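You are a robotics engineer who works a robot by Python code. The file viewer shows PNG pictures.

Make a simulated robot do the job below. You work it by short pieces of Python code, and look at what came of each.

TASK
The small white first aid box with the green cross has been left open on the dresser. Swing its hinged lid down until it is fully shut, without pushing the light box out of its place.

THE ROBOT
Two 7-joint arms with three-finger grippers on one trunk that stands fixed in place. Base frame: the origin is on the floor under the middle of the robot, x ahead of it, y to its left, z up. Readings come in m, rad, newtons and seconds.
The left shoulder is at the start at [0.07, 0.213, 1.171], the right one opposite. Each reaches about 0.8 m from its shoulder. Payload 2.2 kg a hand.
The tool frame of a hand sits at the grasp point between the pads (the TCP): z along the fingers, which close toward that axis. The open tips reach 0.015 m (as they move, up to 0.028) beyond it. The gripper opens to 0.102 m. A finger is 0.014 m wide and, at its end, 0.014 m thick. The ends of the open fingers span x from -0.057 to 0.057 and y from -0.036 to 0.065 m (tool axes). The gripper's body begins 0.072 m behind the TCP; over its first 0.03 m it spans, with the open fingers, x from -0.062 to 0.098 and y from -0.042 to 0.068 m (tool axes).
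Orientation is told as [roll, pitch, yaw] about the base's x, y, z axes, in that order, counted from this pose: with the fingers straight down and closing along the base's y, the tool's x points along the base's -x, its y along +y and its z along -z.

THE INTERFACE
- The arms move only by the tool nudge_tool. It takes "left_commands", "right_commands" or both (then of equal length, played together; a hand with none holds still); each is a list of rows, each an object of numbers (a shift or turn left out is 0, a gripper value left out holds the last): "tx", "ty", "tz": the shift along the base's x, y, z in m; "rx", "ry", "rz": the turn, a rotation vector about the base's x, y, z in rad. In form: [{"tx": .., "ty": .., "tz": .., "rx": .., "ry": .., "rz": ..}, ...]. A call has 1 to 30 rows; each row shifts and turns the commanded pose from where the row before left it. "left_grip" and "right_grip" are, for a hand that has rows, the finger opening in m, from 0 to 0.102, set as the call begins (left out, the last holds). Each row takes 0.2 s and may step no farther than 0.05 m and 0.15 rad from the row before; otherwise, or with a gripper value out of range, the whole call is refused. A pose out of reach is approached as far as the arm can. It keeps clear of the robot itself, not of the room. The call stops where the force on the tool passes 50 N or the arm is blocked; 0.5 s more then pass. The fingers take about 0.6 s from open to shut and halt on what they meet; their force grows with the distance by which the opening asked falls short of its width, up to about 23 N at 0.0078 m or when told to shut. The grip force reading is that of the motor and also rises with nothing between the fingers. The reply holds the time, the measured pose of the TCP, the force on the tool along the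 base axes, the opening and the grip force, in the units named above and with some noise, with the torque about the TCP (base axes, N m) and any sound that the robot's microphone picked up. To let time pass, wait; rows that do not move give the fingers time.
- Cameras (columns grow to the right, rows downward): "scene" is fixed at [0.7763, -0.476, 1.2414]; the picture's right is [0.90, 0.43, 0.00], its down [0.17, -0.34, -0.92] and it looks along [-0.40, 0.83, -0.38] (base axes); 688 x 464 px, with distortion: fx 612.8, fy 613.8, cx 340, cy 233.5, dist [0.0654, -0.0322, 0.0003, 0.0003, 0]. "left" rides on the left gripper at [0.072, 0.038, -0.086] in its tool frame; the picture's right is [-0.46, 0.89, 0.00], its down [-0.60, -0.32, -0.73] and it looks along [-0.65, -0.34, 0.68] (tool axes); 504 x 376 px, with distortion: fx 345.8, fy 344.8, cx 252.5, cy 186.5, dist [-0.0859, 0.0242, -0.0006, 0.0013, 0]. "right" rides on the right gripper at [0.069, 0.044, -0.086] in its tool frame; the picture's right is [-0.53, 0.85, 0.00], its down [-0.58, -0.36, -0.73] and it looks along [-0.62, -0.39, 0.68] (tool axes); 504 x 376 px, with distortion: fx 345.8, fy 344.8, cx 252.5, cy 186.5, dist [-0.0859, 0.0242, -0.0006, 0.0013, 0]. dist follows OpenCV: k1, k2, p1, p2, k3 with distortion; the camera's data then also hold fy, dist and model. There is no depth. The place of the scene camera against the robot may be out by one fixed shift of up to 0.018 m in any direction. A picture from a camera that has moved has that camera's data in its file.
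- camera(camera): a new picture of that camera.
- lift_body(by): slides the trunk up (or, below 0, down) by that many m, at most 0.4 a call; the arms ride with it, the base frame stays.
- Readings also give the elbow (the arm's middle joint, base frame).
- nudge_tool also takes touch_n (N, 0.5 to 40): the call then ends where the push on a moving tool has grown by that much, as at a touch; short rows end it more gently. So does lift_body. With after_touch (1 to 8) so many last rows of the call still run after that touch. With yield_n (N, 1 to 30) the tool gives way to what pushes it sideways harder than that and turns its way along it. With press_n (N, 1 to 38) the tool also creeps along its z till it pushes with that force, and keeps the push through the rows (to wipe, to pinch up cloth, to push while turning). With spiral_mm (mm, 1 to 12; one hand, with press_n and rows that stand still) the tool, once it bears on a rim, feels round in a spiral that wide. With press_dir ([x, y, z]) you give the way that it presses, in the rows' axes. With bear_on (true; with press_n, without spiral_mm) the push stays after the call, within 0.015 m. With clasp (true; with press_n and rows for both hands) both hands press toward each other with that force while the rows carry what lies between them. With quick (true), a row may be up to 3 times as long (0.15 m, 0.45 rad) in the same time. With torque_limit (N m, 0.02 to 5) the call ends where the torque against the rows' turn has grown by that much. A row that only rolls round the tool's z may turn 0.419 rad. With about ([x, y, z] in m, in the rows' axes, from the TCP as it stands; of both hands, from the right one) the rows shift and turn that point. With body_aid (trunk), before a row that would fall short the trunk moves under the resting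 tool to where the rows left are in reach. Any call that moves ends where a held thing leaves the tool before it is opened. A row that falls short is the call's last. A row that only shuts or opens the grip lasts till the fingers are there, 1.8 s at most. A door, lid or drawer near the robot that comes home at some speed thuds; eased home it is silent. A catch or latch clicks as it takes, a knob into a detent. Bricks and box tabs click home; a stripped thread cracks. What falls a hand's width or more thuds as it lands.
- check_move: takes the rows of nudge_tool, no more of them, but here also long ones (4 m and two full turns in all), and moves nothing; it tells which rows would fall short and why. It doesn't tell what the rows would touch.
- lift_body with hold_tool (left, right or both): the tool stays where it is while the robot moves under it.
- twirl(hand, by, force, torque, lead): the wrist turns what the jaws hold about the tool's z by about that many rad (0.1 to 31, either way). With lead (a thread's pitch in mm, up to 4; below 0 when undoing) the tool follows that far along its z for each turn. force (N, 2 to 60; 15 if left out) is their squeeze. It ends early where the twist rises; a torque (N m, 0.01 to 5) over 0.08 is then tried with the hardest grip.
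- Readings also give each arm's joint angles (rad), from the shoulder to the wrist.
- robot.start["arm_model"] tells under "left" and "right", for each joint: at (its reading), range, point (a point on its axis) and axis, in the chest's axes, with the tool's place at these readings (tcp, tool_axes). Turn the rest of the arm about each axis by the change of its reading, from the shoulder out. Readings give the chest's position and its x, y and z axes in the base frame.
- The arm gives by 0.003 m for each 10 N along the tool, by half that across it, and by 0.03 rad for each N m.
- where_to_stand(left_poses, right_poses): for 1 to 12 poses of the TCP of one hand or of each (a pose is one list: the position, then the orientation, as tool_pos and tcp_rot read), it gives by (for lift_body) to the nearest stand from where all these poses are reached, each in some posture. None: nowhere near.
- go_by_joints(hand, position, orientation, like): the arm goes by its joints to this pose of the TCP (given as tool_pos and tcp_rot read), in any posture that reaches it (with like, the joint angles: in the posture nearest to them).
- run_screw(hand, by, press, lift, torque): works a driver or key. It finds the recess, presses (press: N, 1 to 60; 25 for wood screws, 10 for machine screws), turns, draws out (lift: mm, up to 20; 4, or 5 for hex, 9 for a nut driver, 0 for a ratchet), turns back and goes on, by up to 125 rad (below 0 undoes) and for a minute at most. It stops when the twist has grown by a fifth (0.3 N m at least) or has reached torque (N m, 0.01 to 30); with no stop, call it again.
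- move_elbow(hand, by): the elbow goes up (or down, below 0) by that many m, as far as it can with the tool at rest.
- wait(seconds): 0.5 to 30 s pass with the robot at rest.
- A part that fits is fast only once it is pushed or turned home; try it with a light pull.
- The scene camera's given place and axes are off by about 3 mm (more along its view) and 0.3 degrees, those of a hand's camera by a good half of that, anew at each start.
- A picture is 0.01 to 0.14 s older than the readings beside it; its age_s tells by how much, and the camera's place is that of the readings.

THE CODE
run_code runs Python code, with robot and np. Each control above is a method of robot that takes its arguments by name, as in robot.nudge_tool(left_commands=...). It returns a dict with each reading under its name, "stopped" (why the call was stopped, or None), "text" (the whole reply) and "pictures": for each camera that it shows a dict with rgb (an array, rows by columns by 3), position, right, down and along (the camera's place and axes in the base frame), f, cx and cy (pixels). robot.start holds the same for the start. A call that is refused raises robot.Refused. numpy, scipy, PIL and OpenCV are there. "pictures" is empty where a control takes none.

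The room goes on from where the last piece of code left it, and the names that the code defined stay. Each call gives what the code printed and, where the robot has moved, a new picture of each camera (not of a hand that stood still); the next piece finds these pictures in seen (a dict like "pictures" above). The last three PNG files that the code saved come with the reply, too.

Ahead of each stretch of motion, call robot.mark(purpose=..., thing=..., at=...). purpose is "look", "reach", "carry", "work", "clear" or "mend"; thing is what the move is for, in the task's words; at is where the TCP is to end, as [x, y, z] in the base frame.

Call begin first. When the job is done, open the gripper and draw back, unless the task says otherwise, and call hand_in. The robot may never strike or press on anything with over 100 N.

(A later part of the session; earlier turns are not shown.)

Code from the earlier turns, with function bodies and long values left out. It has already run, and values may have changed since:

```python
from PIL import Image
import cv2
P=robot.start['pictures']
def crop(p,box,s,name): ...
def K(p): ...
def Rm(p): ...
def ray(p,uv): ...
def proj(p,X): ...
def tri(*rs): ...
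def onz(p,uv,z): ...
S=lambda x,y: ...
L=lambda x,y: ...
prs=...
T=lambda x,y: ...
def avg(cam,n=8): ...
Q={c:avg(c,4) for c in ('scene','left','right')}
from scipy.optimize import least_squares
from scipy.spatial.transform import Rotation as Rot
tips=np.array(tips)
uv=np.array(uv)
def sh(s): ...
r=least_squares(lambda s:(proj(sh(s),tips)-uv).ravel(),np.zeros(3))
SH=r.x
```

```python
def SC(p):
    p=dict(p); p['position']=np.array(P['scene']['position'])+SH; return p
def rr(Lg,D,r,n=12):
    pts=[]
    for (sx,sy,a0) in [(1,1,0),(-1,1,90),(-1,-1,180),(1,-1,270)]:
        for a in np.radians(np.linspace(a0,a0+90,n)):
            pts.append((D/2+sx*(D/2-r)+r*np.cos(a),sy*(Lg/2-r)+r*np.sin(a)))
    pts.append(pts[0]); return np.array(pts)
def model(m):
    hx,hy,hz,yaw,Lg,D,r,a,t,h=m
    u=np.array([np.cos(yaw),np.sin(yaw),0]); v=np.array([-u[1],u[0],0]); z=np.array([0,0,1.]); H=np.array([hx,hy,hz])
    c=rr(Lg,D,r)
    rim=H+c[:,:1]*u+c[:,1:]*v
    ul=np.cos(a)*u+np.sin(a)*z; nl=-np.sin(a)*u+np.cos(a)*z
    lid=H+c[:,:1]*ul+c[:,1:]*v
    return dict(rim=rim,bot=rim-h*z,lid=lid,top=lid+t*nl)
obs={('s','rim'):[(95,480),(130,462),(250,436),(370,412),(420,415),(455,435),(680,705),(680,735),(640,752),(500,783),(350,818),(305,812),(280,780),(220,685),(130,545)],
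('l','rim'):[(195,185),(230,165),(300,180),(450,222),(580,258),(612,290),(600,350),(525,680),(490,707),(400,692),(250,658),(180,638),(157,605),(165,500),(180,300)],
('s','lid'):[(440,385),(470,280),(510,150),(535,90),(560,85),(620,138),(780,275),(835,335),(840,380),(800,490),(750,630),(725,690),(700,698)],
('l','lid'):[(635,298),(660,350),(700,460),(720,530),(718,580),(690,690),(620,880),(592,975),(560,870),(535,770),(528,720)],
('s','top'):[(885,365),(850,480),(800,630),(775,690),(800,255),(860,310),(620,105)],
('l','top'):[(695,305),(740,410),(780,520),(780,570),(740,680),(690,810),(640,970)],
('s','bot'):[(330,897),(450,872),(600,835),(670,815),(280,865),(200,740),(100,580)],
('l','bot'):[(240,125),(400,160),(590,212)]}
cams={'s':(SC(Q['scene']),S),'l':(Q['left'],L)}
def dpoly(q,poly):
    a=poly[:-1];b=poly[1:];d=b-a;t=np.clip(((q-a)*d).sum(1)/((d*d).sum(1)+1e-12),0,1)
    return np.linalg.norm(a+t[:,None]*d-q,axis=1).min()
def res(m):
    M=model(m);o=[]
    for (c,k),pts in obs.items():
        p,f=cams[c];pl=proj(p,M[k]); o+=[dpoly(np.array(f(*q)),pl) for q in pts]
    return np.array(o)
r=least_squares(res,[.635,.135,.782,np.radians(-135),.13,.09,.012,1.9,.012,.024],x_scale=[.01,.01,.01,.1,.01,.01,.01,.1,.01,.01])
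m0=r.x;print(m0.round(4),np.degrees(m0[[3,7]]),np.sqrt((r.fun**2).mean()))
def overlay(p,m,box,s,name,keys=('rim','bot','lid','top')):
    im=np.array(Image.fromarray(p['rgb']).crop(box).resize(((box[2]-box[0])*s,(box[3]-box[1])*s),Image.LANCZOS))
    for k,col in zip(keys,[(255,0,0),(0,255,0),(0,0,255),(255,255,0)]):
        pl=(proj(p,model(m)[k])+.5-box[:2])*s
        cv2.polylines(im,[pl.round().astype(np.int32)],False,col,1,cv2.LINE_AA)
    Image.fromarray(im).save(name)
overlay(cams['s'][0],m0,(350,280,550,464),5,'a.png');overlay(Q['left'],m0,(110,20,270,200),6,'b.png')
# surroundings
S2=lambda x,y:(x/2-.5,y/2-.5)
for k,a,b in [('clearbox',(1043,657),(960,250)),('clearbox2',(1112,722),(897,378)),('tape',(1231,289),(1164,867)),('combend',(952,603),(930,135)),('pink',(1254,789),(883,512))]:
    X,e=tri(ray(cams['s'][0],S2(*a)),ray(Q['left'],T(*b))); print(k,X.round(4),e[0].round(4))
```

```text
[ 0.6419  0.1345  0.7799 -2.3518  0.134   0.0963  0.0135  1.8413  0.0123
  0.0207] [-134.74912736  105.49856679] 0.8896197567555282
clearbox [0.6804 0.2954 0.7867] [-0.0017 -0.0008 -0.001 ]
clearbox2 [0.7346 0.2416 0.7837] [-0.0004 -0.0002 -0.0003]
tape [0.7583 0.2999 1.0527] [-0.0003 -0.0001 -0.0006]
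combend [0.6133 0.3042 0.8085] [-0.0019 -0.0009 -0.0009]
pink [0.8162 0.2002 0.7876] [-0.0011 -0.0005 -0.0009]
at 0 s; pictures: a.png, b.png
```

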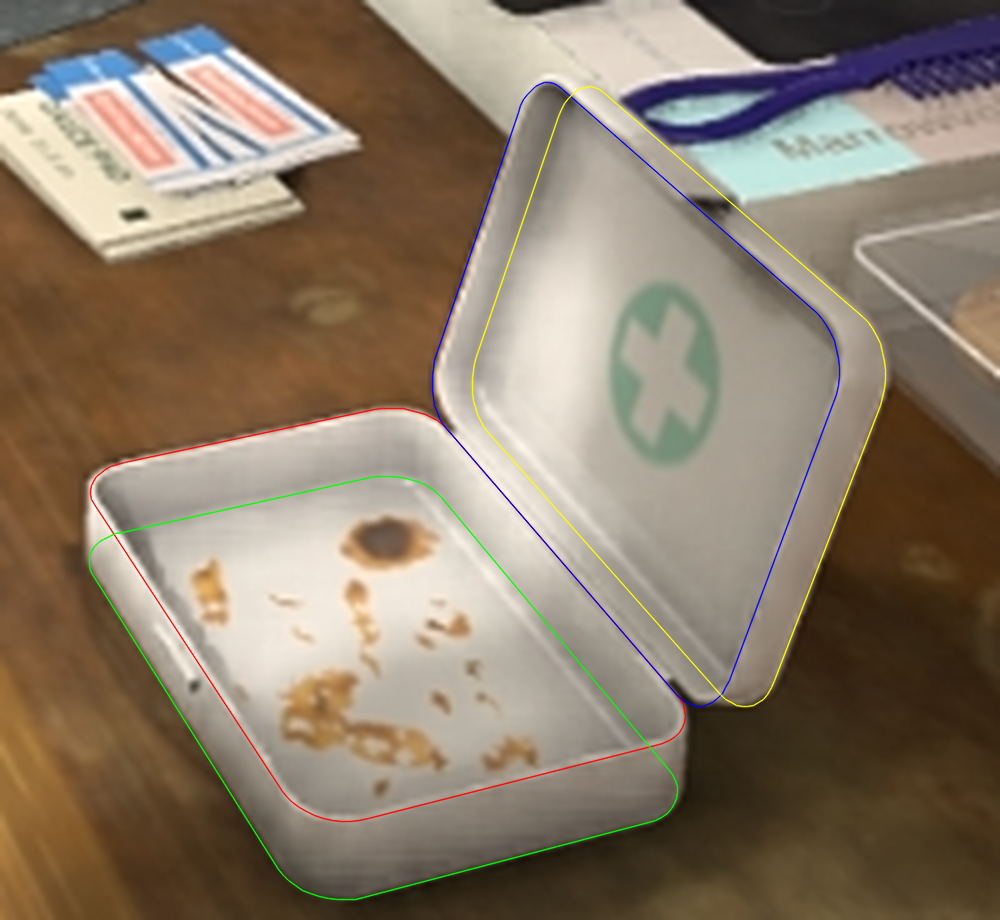

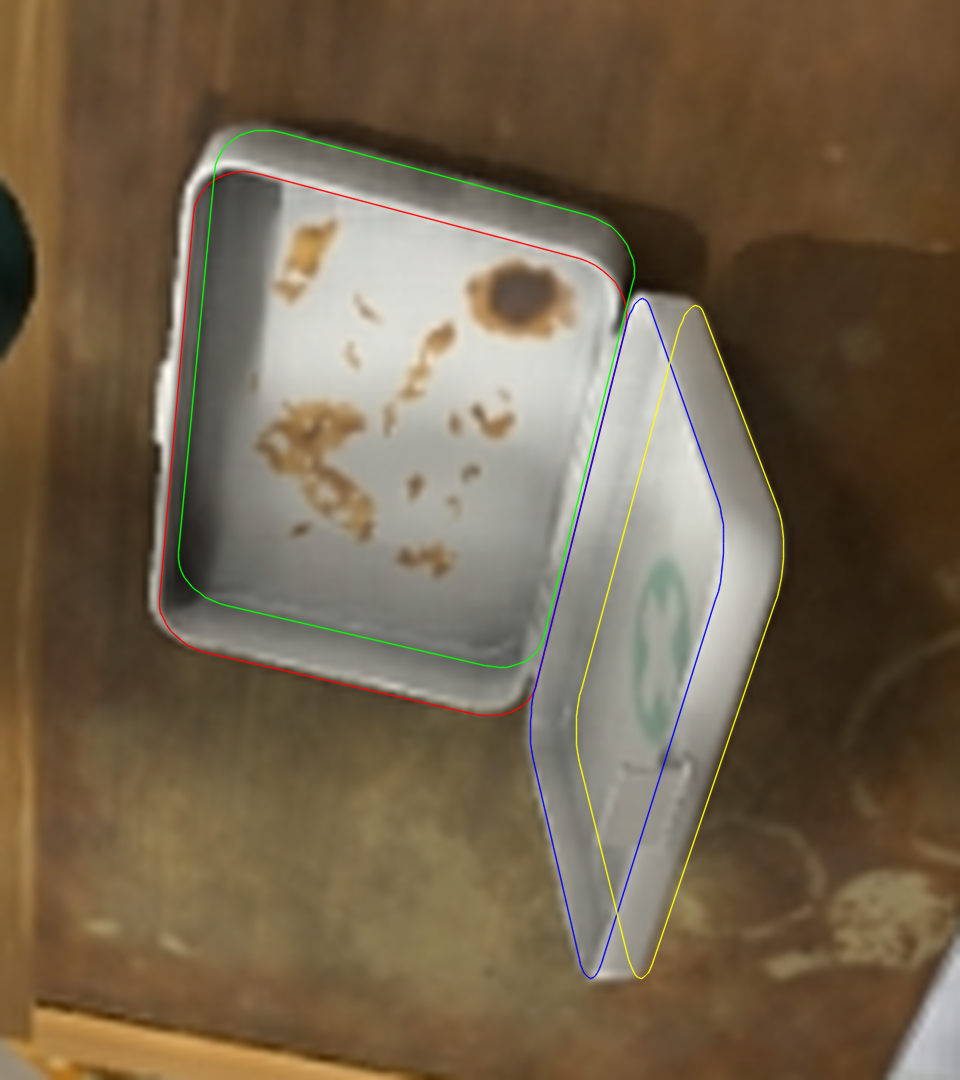

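```python
for q in [(880,1080),(950,980),(1030,900),(1200,810),(1320,790)]: print('shelf',onz(Q['left'],T(*q),1.045).round(3))
for q in [(1196,290),(1215,318),(1280,340),(1370,360)]: print('shelf s',onz(cams['s'][0],S2(*q),1.045).round(3))
for q in [(320,10),(318,300),(318,570)]: print('edge',onz(Q['left'],T(*q),.759).round(3))
for q in [(780,547),(640,595),(740,660),(843,620),(845,560)]: print('things',onz(cams['s'][0],S2(*q),.759).round(3))
H=m0[:3].copy(); yaw=m0[3]; U=np.array([np.cos(yaw),np.sin(yaw),0]); V=np.array([-U[1],U[0],0]); Z=np.array([0,0,1.])
R0=np.diag([-1.,1,-1])
def Rtool(rpy): return Rot.from_euler('xyz',rpy).as_matrix()@R0
def Rdes(tilt,yw): return Rot.from_rotvec(U*np.radians(tilt)).as_matrix()@Rot.from_euler('z',yw,degrees=True).as_matrix()@R0
def rows(p0,Ra,poses):
    out=[]
    for p,Rb in poses:
        d=p-p0; w=Rot.from_matrix(Rb@Ra.T).as_rotvec()
        out.append(dict(zip(['tx','ty','tz','rx','ry','rz'],map(float,[*d,*w])))); p0,Ra=p,Rb
    return out
p0=np.array(robot.start['left_tool_pos']);Ra=Rtool(robot.start['left_tcp_rot'])
print(U,V)
for tilt in (0,15,20,25,30):
    Rb=Rdes(tilt,-20)
    tipsP=[H-U*.065+Z*.13,H-U*.065+Z*.078,H-U*.025+Z*.085,H+U*.04+Z*.07,H+U*.075+Z*.012]
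    r=robot.check_move(left_commands=rows(p0,Ra,[(t-Rb[:,2]*.027,Rb) for t in tipsP])); print(tilt,Rb[:,2].round(2),r['text'])
```

```text
shelf [0.95  0.12  1.045]
shelf [0.835 0.199 1.045]
shelf [0.776 0.251 1.045]
shelf [0.739 0.316 1.045]
shelf [0.745 0.352 1.045]
shelf s [0.739 0.325 1.045]
shelf s [0.754 0.262 1.045]
shelf s [0.788 0.23  1.045]
shelf s [0.828 0.21  1.045]
edge [0.466 0.099 0.759]
edge [ 0.57  -0.003  0.759]
edge [ 0.72  -0.152  0.759]
things [0.436 0.433 0.759]
things [0.366 0.301 0.759]
things [0.478 0.245 0.759]
things [0.527 0.334 0.759]
things [0.495 0.433 0.759]
[-0.70400391 -0.7101961   0.        ] [ 0.7101961  -0.70400391  0.        ]
0 [ 0.  0. -1.] left hand would fall short: row 1, 2, 3, 4 (row 1: joint 7 at its end (1 is at the shoulder); short by 0.079 m and 0.087 rad; another posture of the arm reaches the last pose; with body_aid the robot looks for a place from which the rows are in reach)
15 [ 0.18 -0.18 -0.97] left hand would fall short: row 1, 2, 3 (row 1: joint 7 at its end (1 is at the shoulder); short by 0.043 m and 0.07 rad; another posture of the arm reaches the last pose; with body_aid the robot looks for a place from which the rows are in reach)
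20 [ 0.24 -0.24 -0.94] left hand would fall short: row 1, 2 (row 1: joint 7 at its end (1 is at the shoulder); short by 0.035 m and 0.07 rad; another posture of the arm reaches the last pose; with body_aid the robot looks for a place from which the rows are in reach)
25 [ 0.3  -0.3  -0.91] left hand would fall short: row 1, 2 (row 1: joint 7 at its end (1 is at the shoulder); short by 0.029 m and 0.052 rad; another posture of the arm reaches the last pose; with body_aid the robot looks for a place from which the rows are in reach)
30 [ 0.36 -0.35 -0.87] left hand would fall short: row 1, 2 (row 1: joint 7 at its end (1 is at the shoulder); short by 0.026 m and 0.052 rad; another posture of the arm reaches the last pose; with body_aid the robot looks for a place from which the rows are in reach)
at 0 s; pictures: scene
```

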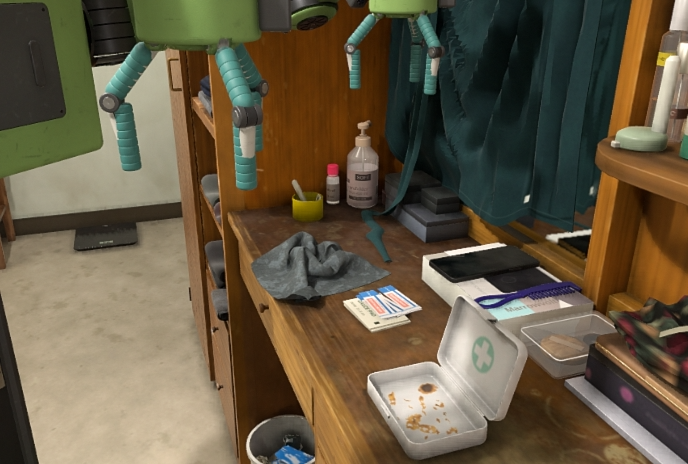

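```python
for yw in (0,20,40,60):
  for tilt in (15,25,35):
    Rb=Rdes(tilt,yw)
    r=robot.check_move(left_commands=rows(p0,Ra,[(t-Rb[:,2]*.027,Rb) for t in tipsP])); print(yw,tilt,Rb[:,2].round(2),r['text'][:170])
print(r.keys())
```

```text
0 15 [ 0.18 -0.18 -0.97] every row is in reach
0 25 [ 0.3  -0.3  -0.91] every row is in reach
0 35 [ 0.41 -0.4  -0.82] every row is in reach
20 15 [ 0.18 -0.18 -0.97] every row is in reach
20 25 [ 0.3  -0.3  -0.91] every row is in reach
20 35 [ 0.41 -0.4  -0.82] every row is in reach
40 15 [ 0.18 -0.18 -0.97] every row is in reach
40 25 [ 0.3  -0.3  -0.91] every row is in reach
40 35 [ 0.41 -0.4  -0.82] every row is in reach
60 15 [ 0.18 -0.18 -0.97] every row is in reach
60 25 [ 0.3  -0.3  -0.91] every row is in reach
60 35 [ 0.41 -0.4  -0.82] every row is in reach
dict_keys(['stopped', 'text', 'every row is in reach', 'pictures'])
at 0 s; pictures: scene
```

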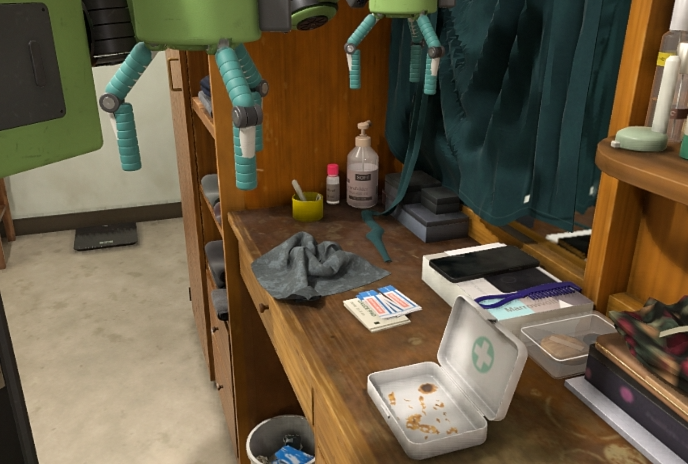

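```python
from scipy.spatial.transform import Slerp
Rb=Rdes(20,15); EXT=.027
tcp=lambda u,z,v=0.: H+U*u+Z*z+V*v-Rb[:,2]*EXT
pe=tcp(-.063,.122)
c=pe+np.array([-.025,.012,.12])
sl=Slerp([0,1],Rot.from_matrix([Ra,Rb]))
n=14; ss=np.linspace(0,1,n+1)[1:]; ss=.35*ss+.65*(3*ss**2-2*ss**3)
poses=[((1-s)**2*p0+2*s*(1-s)*c+s*s*pe,sl(min(1,s*1.15)).as_matrix()) for s in ss]
rw=rows(p0,Ra,poses)
print(max(np.linalg.norm([q['tx'],q['ty'],q['tz']]) for q in rw))
ck=robot.check_move(left_commands=rw);print(ck['text'])
if 'every row is in reach' in ck['text']:
    robot.mark(purpose='reach',thing='lid of the first aid box',at=[float(x) for x in tcp(-.063,.078)])
    r=robot.nudge_tool(left_commands=rw,left_grip=0.0);print(r['text']); cur=pe
```

```text
0.02845222394086643
every row is in reach
time: 3.3
left_tool_pos: [0.6795, 0.1882, 0.9278]
left_tcp_rot: [-0.303, -0.171, 0.291]
left_wrist_force: [0.3, 0.3, -0.5]
left_torque: [0.0, -0.02, -0.03]
left_grip_width: 0.0
left_grip_force: 22.9
left_joint angles: [1.431, 0.401, -1.393, 0.757, -1.595, 1.25, -2.557]
left_elbow: [0.3586, 0.3034, 1.1344]
right_tool_pos: [0.4982, -0.1189, 1.1182]
right_tcp_rot: [0.0, 0.0, -0.001]
right_wrist_force: [1.0, 0.2, -0.6]
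right_torque: [0.02, -0.02, -0.01]
right_grip_width: 0.0997
right_grip_force: 0.0
right_joint angles: [1.688, 0.464, -1.203, 1.482, -1.496, 1.997, -2.087]
right_elbow: [0.3506, -0.3252, 1.2132]
left joints allow a turn about the tool's z of: [0.349, -5.585]
trunk travel left (down, up): [-0.708, 0.232]
chest position: [0.0003, -0.0004, 1.1707]
chest axes: [[1.0, 0.0, -0.0001], [0.0, 1.0, 0.0], [0.0001, 0.0, 1.0]]
at 3 s; pictures: scene, left
```

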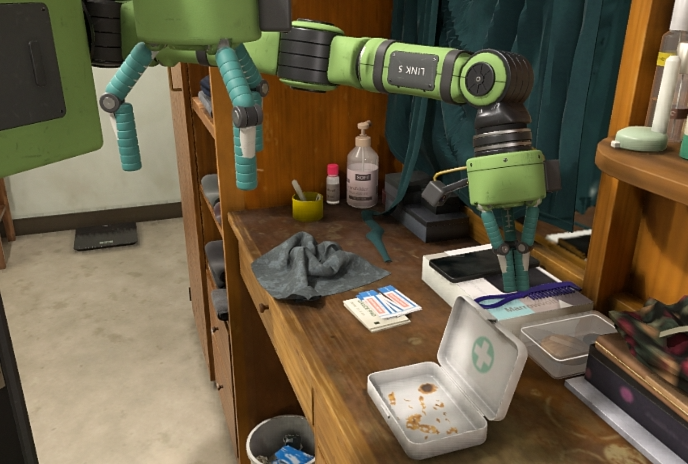

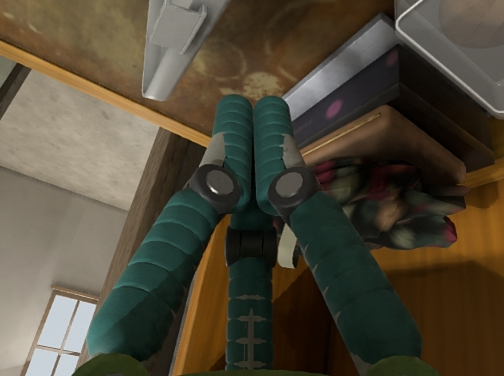

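```python
sc=SC(seen['scene'])
overlay(seen['left'],m0,(100,0,340,240),4,'b.png',keys=('lid','top'))
box=(430,220,560,380);s=7
overlay(sc,m0,box,s,'a.png')
im=np.array(Image.open('a.png'))
pt=np.array(r['left_tool_pos']);Rt=Rtool(r['left_tcp_rot'])
for ang in (90,210,330):
    cc=np.array([np.cos(np.radians(ang)),np.sin(np.radians(ang)),0])*.008
    cir=np.array([cc+[.007*np.cos(t),.007*np.sin(t),EXT] for t in np.linspace(0,6.3,20)])
    pl=(proj(sc,pt+cir@Rt.T)+.5-box[:2])*s
    cv2.polylines(im,[pl.round().astype(np.int32)],False,(255,0,0),1,cv2.LINE_AA)
Image.fromarray(im).save('a.png')
```

```text
at 3 s; pictures: b.png, a.png
```

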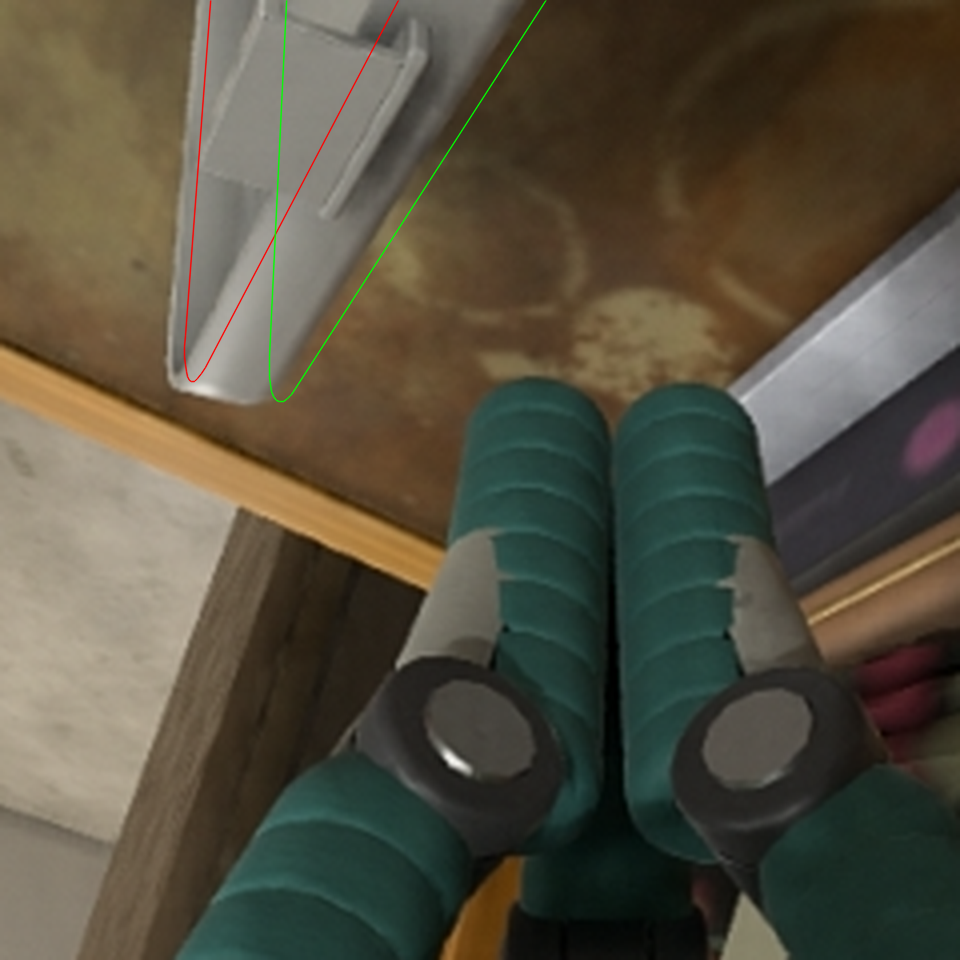

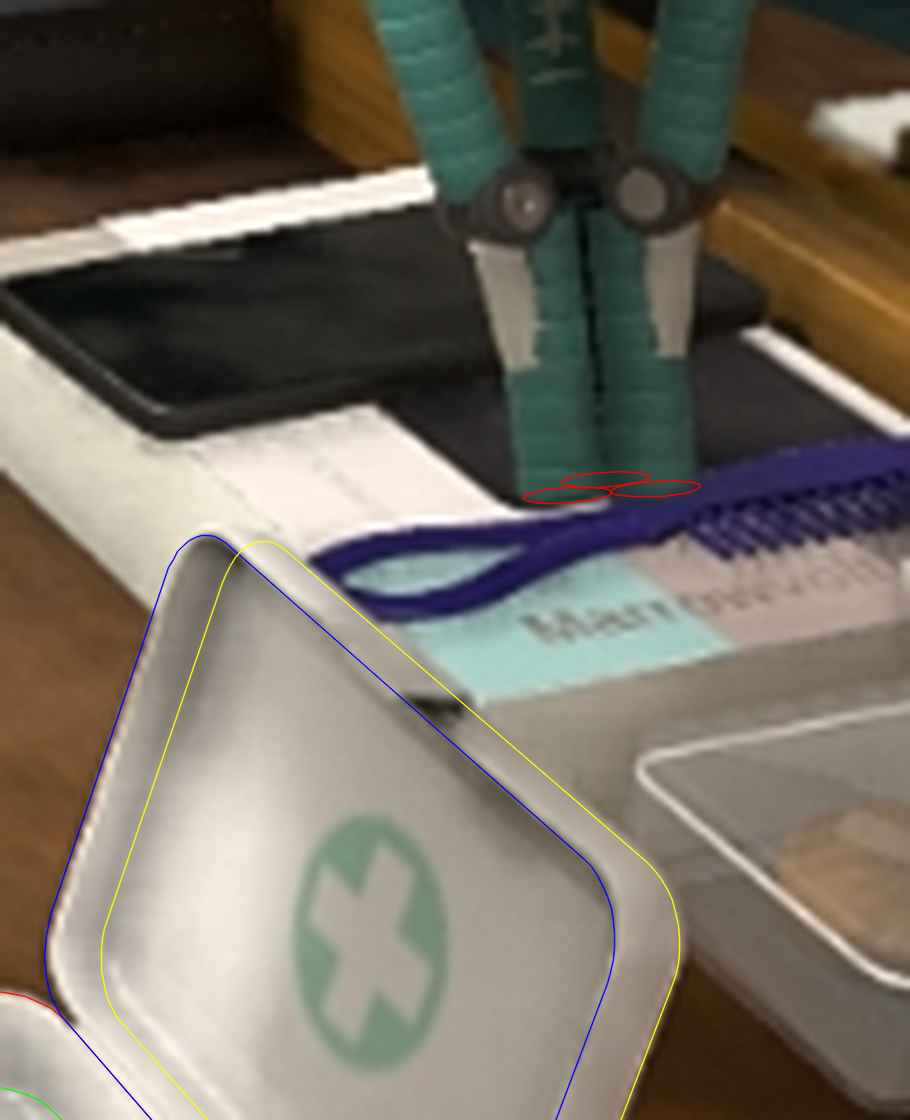

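```python
def go(pts,**kw):
    global cur
    rw=rows(cur,Rb,[(p,Rb) for p in pts]); r=robot.nudge_tool(left_commands=rw,**kw); cur=pts[-1]
    print('\n'.join(l for l in r['text'].split('\n') if not l.startswith(('right','chest','trunk')))); 
    t=np.array(r['left_tool_pos'])+Rb[:,2]*EXT-H; print('tip u,v,z',np.round([t@U,t@V,t[2]],4),'stopped',r['stopped']); return r
r=go([tcp(-.063,.112),tcp(-.063,.099),tcp(-.062,.087),tcp(-.059,.080),tcp(-.055,.079)])
robot.mark(purpose='work',thing='lid of the first aid box',at=[float(x) for x in tcp(.070,.013)])
r=go([tcp(-.051,.0795),tcp(-.047,.0805),tcp(-.043,.0815),tcp(-.040,.082)])
sc=SC(robot.camera(camera='scene')['pictures']['scene'])
overlay(sc,m0,(350,270,550,464),5,'a.png')
```

```text
time: 4.8
left_tool_pos: [0.6741, 0.1798, 0.8852]
left_tcp_rot: [-0.303, -0.171, 0.291]
left_wrist_force: [-0.4, 0.4, 1.0]
left_torque: [0.02, 0.02, 0.02]
left_grip_width: 0.0
left_grip_force: 23.1
left_joint angles: [1.36, 0.396, -1.407, 0.768, -1.614, 1.171, -2.548]
left_elbow: [0.3551, 0.3051, 1.112]
left joints allow a turn about the tool's z of: [0.349, -5.585]
tip u,v,z [-0.0549  0.0002  0.0799] stopped None
time: 6.0
left_tool_pos: [0.6629, 0.1706, 0.8871]
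left_tcp_rot: [-0.303, -0.171, 0.291]
left_wrist_force: [-0.6, 0.4, 0.6]
left_torque: [-0.01, -0.01, -0.02]
left_grip_width: 0.0
left_grip_force: 22.8
left_joint angles: [1.358, 0.436, -1.419, 0.887, -1.635, 1.169, -2.463]
left_elbow: [0.3497, 0.3142, 1.1132]
left joints allow a turn about the tool's z of: [0.524, -5.411]
tip u,v,z [-0.0404 -0.0012  0.0818] stopped None
at 6 s; pictures: scene, left, a.png
```

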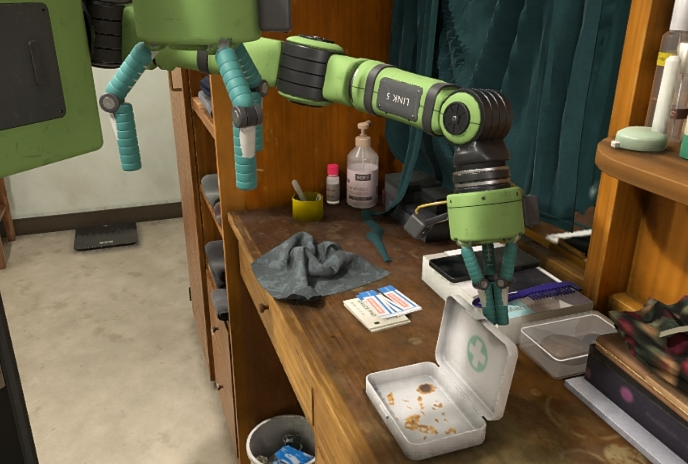

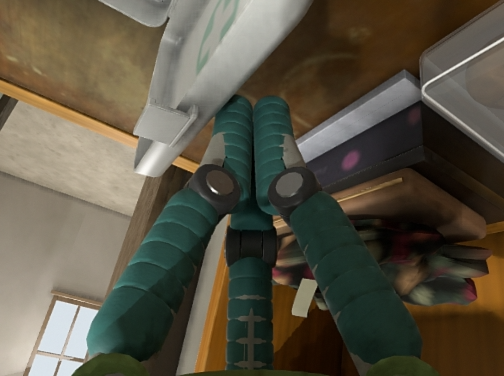

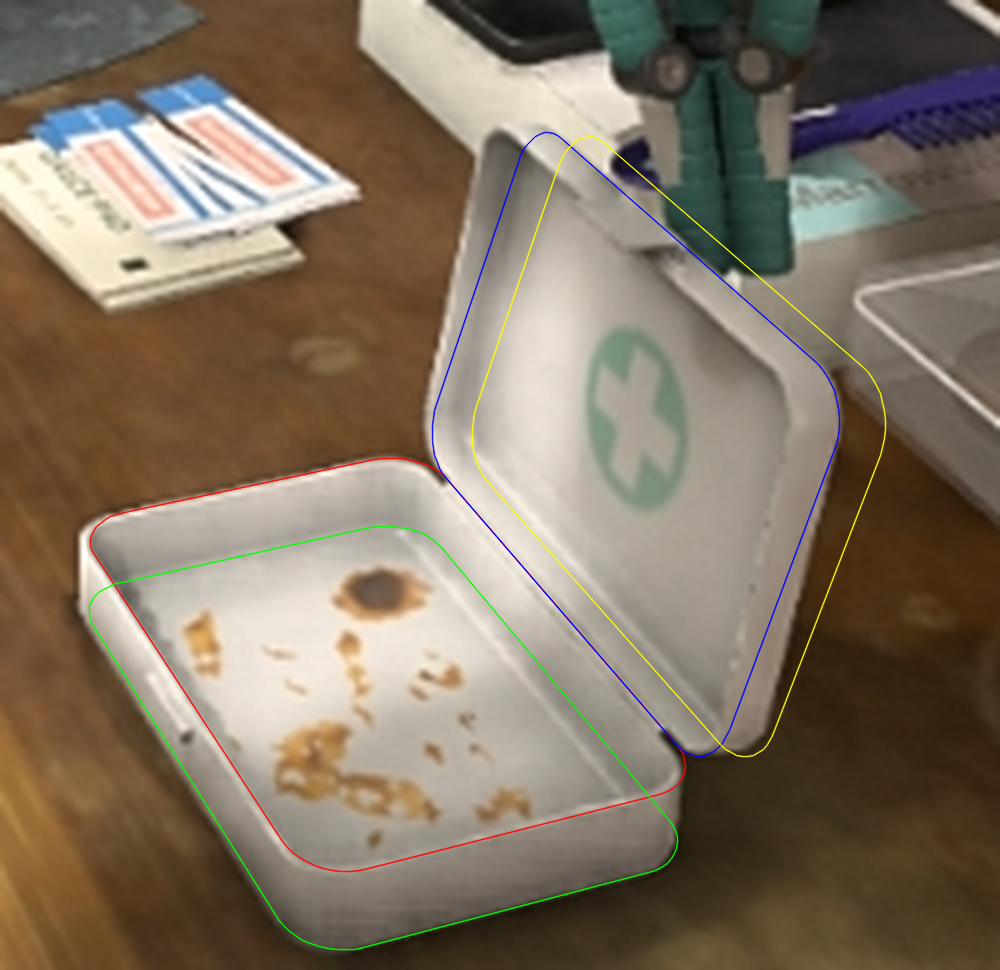

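```python
du=.002
def arc(a,rho):
    a=np.radians(a); t=.0123
    return tcp(du+rho*np.cos(a)-t*np.sin(a)-.0145,rho*np.sin(a)+t*np.cos(a))
r=go([arc(a,rho) for a,rho in zip(np.linspace(98,76,8)[1:],np.linspace(.0845,.0795,8)[1:])])
sc=SC(robot.camera(camera='scene')['pictures']['scene'])
m=m0.copy();m[7]=np.radians(76)
overlay(sc,m,(350,270,550,464),5,'a.png')
```

```text
time: 7.9
left_tool_pos: [0.6375, 0.1444, 0.8865]
left_tcp_rot: [-0.303, -0.171, 0.291]
left_wrist_force: [-1.2, -0.4, -0.4]
left_torque: [-0.03, 0.01, -0.02]
left_grip_width: 0.0
left_grip_force: 22.8
left_joint angles: [1.346, 0.494, -1.447, 1.108, -1.691, 1.155, -2.283]
left_elbow: [0.3438, 0.3308, 1.1104]
left joints allow a turn about the tool's z of: [0.698, -5.236]
tip u,v,z [-0.004  -0.0008  0.0812] stopped None
at 8 s; pictures: scene, left, a.png
```

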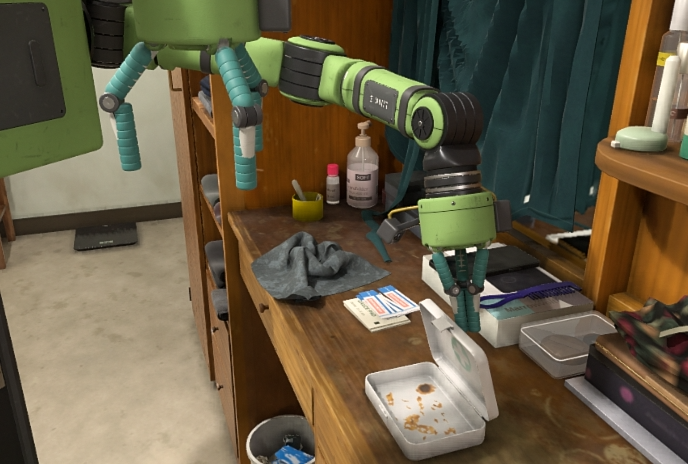

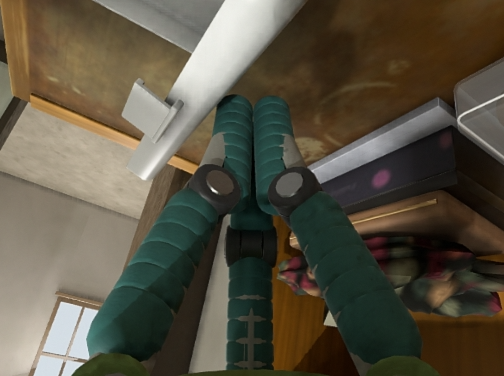

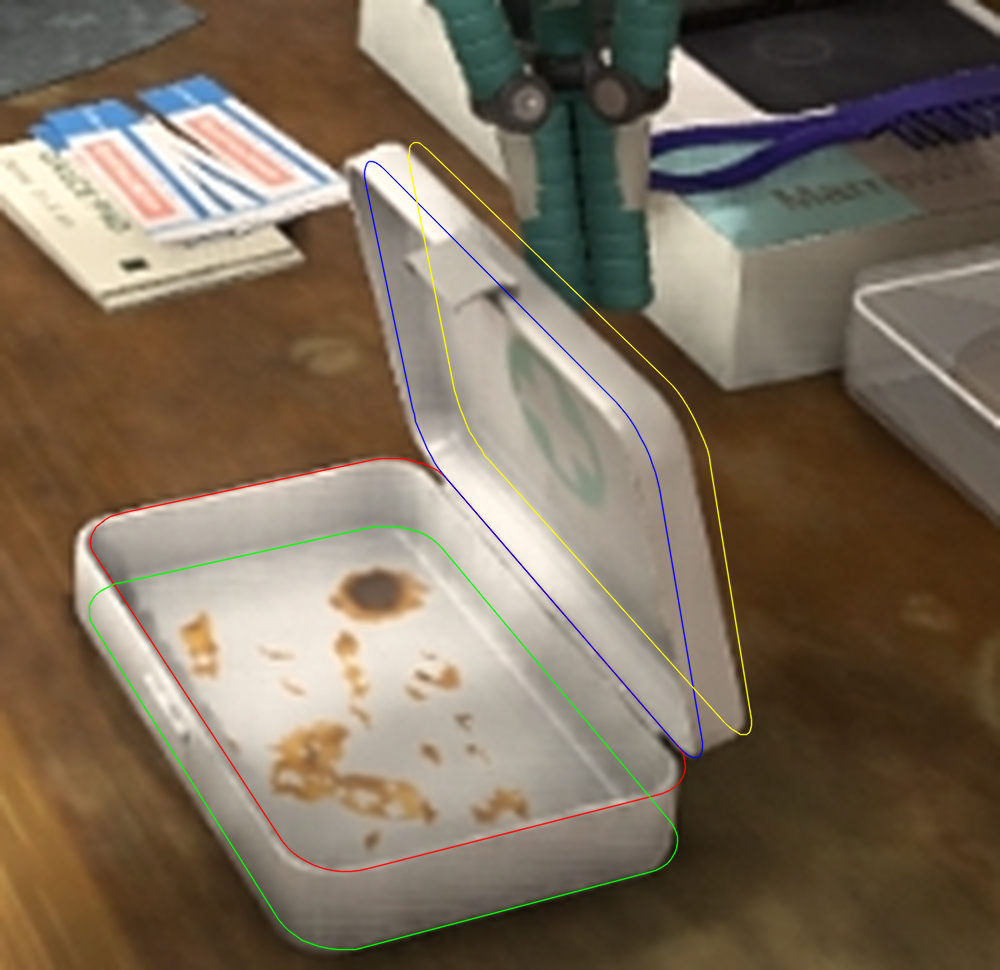

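```python
du=.0035
angs=np.linspace(76,12,17)[1:]
r=go([arc(a,np.interp(a,[12,40,60,76],[.085,.079,.078,.0792])) for a in angs])
sc=SC(robot.camera(camera='scene')['pictures']['scene'])
m=m0.copy();m[7]=np.radians(12);m[:3]+=U*.0028
overlay(sc,m,(340,270,540,464),5,'a.png')
```

```text
time: 11.5
left_tool_pos: [0.5873, 0.0919, 0.835]
left_tcp_rot: [-0.303, -0.171, 0.291]
left_wrist_force: [-1.0, -0.6, -0.6]
left_torque: [0.02, -0.03, -0.02]
left_grip_width: 0.0
left_grip_force: 22.9
left_joint angles: [1.258, 0.497, -1.52, 1.344, -1.848, 1.068, -2.007]
left_elbow: [0.3354, 0.331, 1.0859]
left joints allow a turn about the tool's z of: [1.047, -5.585]
tip u,v,z [0.0687 0.0005 0.0297] stopped None
at 11 s; pictures: scene, left, a.png
```

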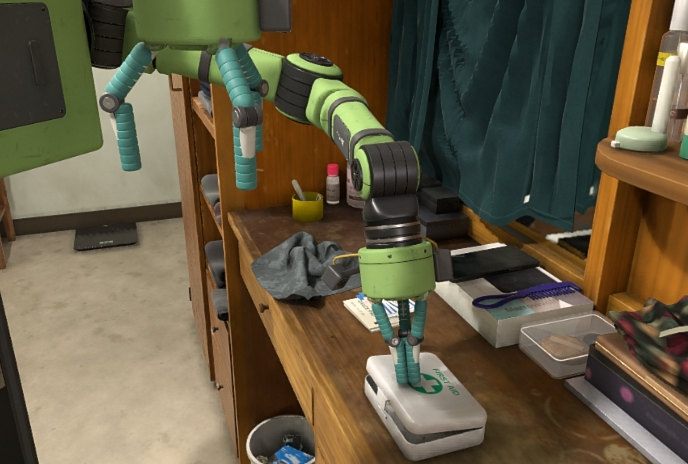

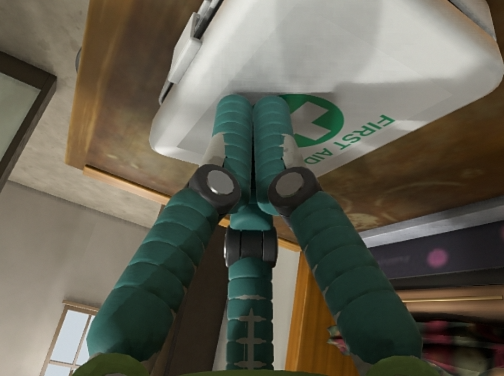

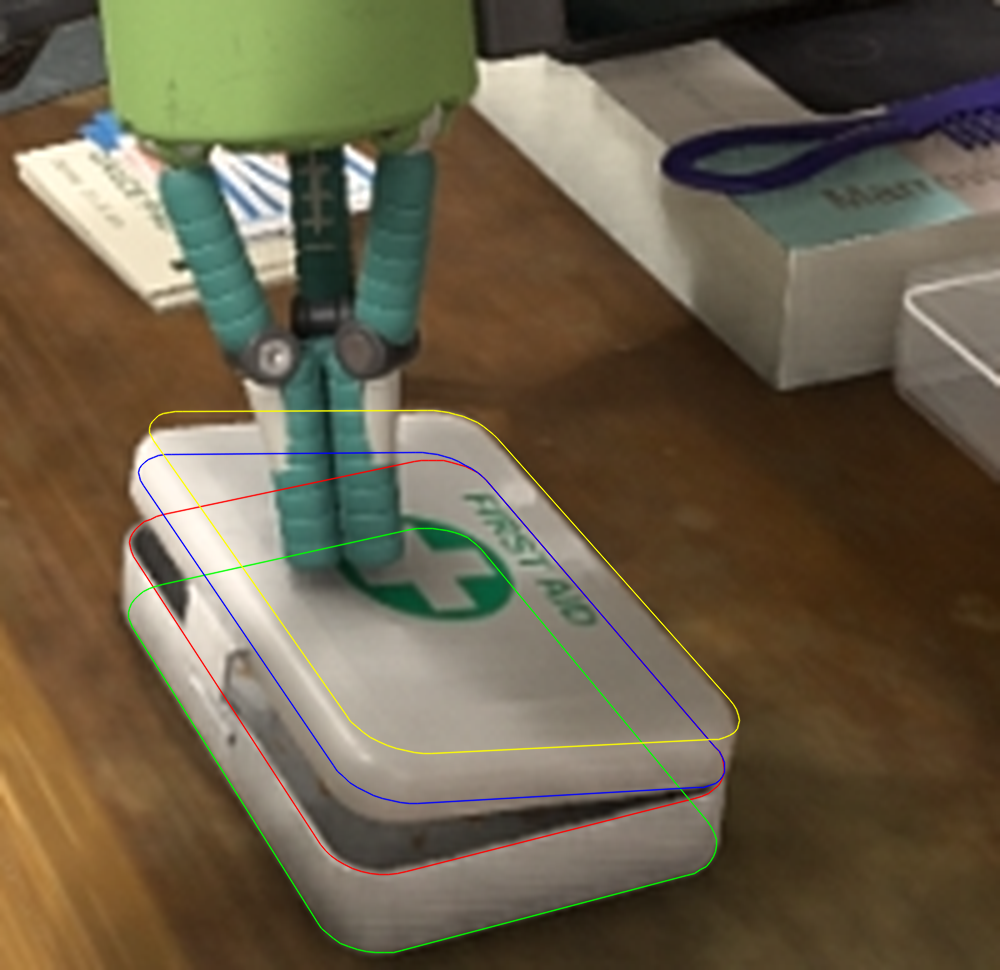

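```python
zs=[.027,.0245,.0225,.021,.020,.019,.018,.017,.016,.015,.014,.013,.012]
r=go([tcp(np.interp(z,[.02,.03],[.072,.0695]),z) for z in zs],touch_n=10)
sc=SC(robot.camera(camera='scene')['pictures']['scene'])
crop(sc,(340,300,520,464),6,'a.png')
```

```text
time: 14.7
left_tool_pos: [0.5838, 0.0893, 0.8259]
left_tcp_rot: [-0.303, -0.171, 0.291]
left_wrist_force: [-0.9, -1.2, 2.1]
left_torque: [-0.01, 0.04, -0.04]
left_grip_width: 0.0
left_grip_force: 22.5
left_joint angles: [1.241, 0.49, -1.527, 1.337, -1.861, 1.051, -2.004]
left_elbow: [0.3368, 0.3292, 1.0847]
left joints allow a turn about the tool's z of: [1.047, -5.585]
heard: click
stopped in row 13 (left hand): the force on the tool changed by as much as was asked; the commanded pose now lies on the row's line, as far along as the tool got
tip u,v,z [ 0.073  -0.0002  0.0206] stopped stopped in row 13 (left hand): the force on the tool changed by as much as was asked; the commanded pose now lies on the row's line, as far along as the tool got
at 15 s; pictures: scene, left, a.png
```

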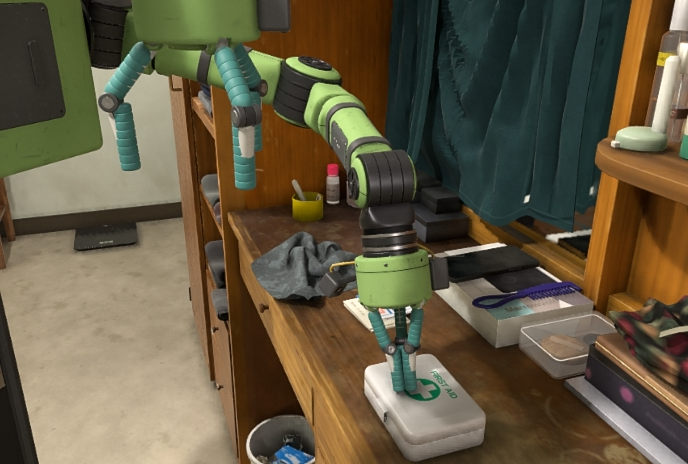

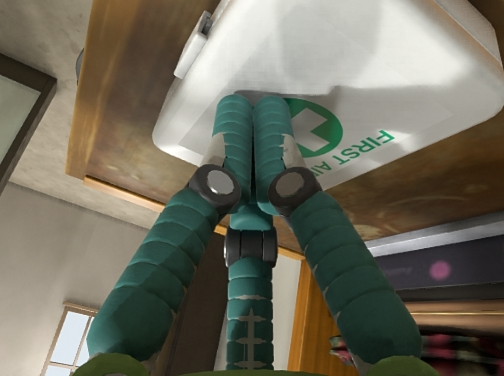

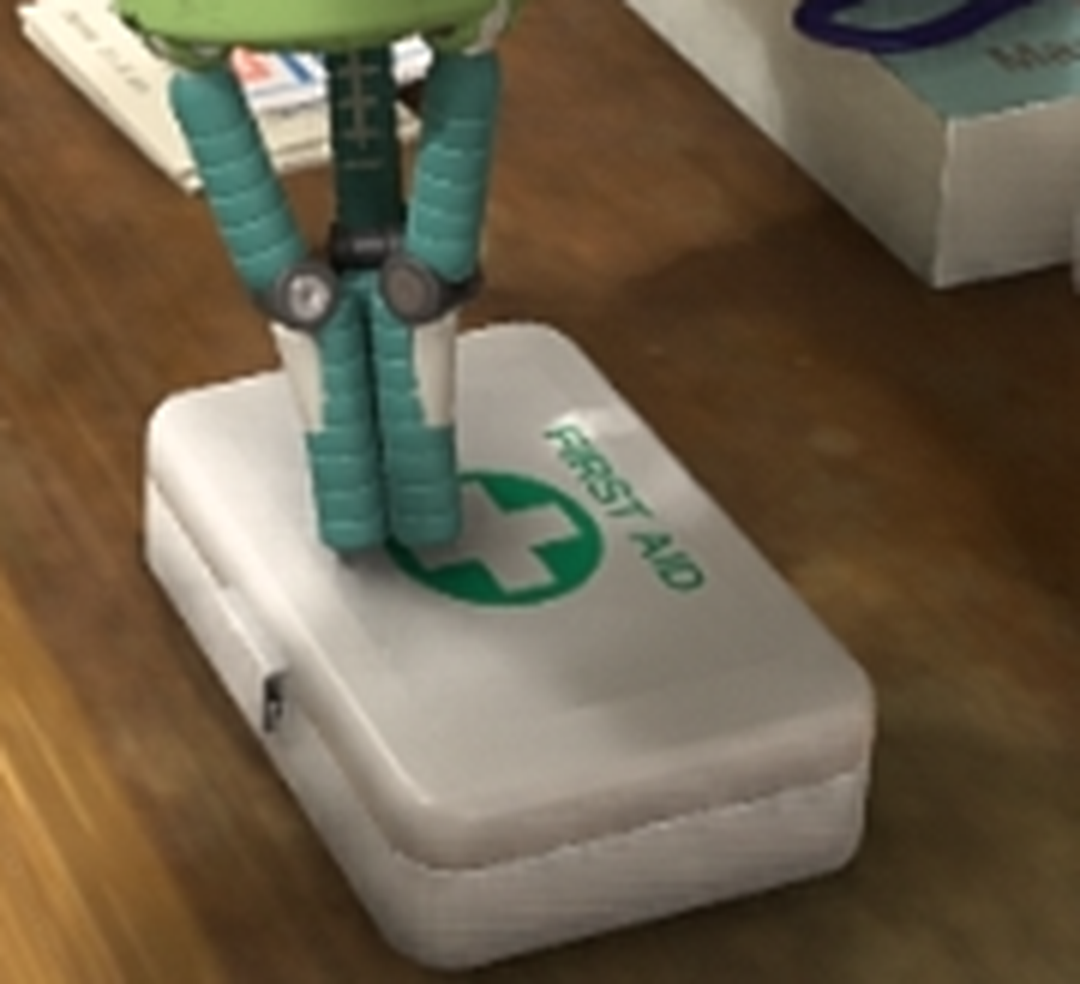

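```python
cur=np.array(r['left_tool_pos']); b=cur.copy()
end=b+np.array([-.06,.05,.16])
robot.mark(purpose='clear',thing='first aid box',at=[float(x) for x in end])
r=go([b+[-.001,.001,.010],b+[-.005,.005,.028]])
b=cur.copy()
r=go([b+(end-b)*s for s in (.16,.36,.57,.77,.92,1)],left_grip=.1)
sc=SC(avg('scene',4))
crop(sc,(340,300,520,464),6,'a.png')
m=m0.copy();m[7]=0
overlay(sc,m,(340,300,520,464),6,'b.png')
```

```text
time: 15.6
left_tool_pos: [0.5791, 0.0934, 0.8512]
left_tcp_rot: [-0.303, -0.17, 0.294]
left_wrist_force: [0.2, -0.6, -0.1]
left_torque: [0.0, 0.04, -0.02]
left_grip_width: 0.0
left_grip_force: 23.1
left_joint angles: [1.279, 0.536, -1.513, 1.421, -1.848, 1.098, -1.97]
left_elbow: [0.3327, 0.343, 1.0946]
left joints allow a turn about the tool's z of: [1.047, -5.585]
tip u,v,z [ 0.0734 -0.0064  0.0459] stopped None
time: 17.4
left_tool_pos: [0.5255, 0.1392, 0.9849]
left_tcp_rot: [-0.306, -0.178, 0.292]
left_wrist_force: [-0.1, -0.8, -0.2]
left_torque: [0.0, -0.03, -0.01]
left_grip_width: 0.0984
left_grip_force: 0.0
left_joint angles: [1.477, 0.796, -1.398, 1.812, -1.693, 1.347, -1.864]
left_elbow: [0.3015, 0.4079, 1.1543]
left joints allow a turn about the tool's z of: [1.047, -4.887]
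tip u,v,z [ 0.0786 -0.0767  0.1796] stopped None
at 17 s; pictures: scene, left, a.png, b.png
```

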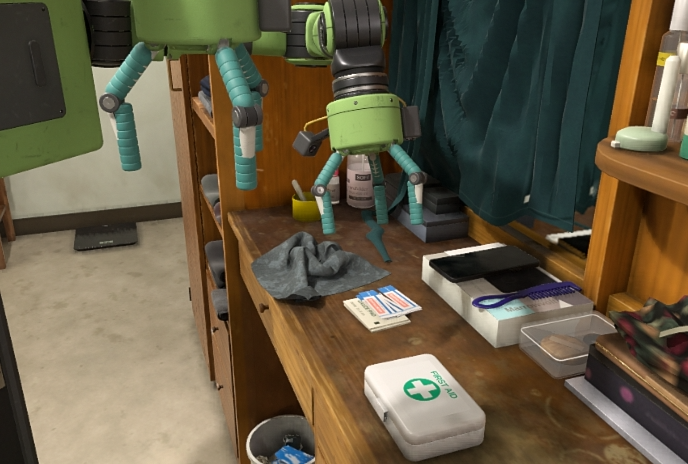

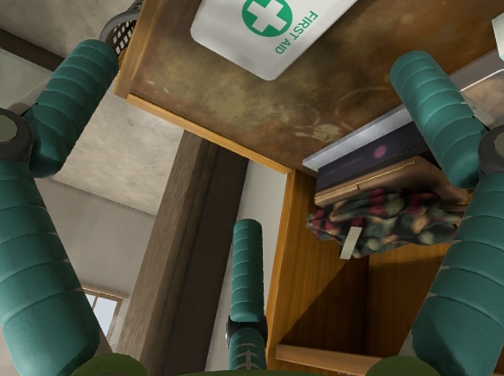

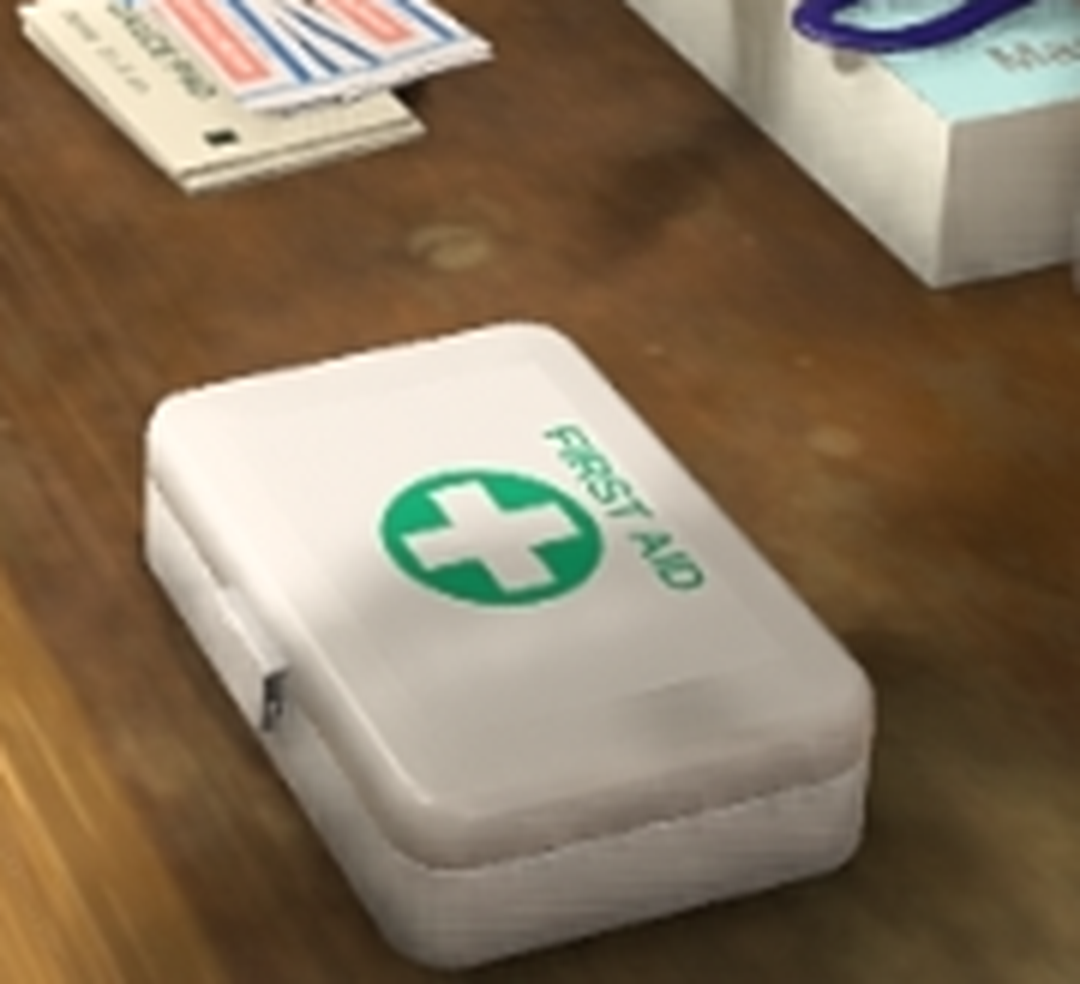

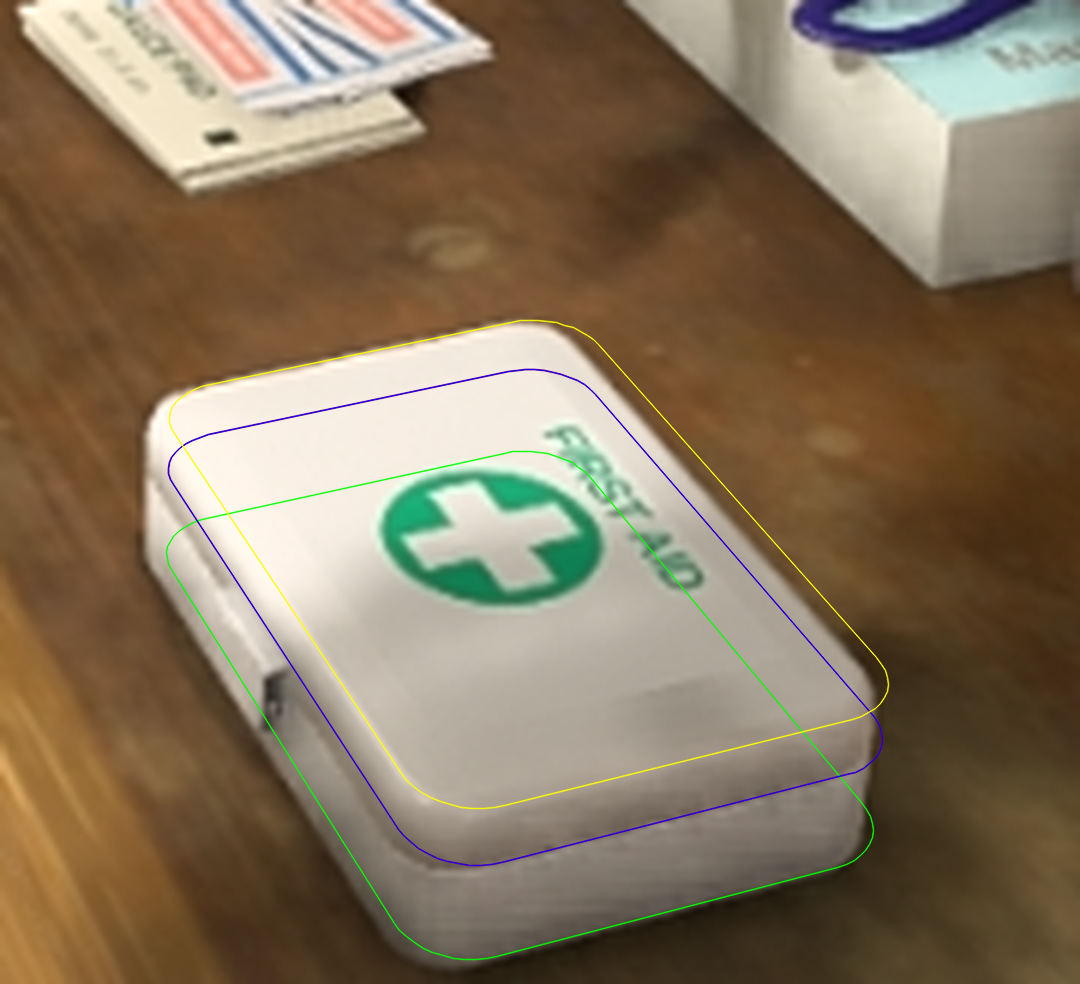

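Request:
hand_in()

```text
Handed in.
```

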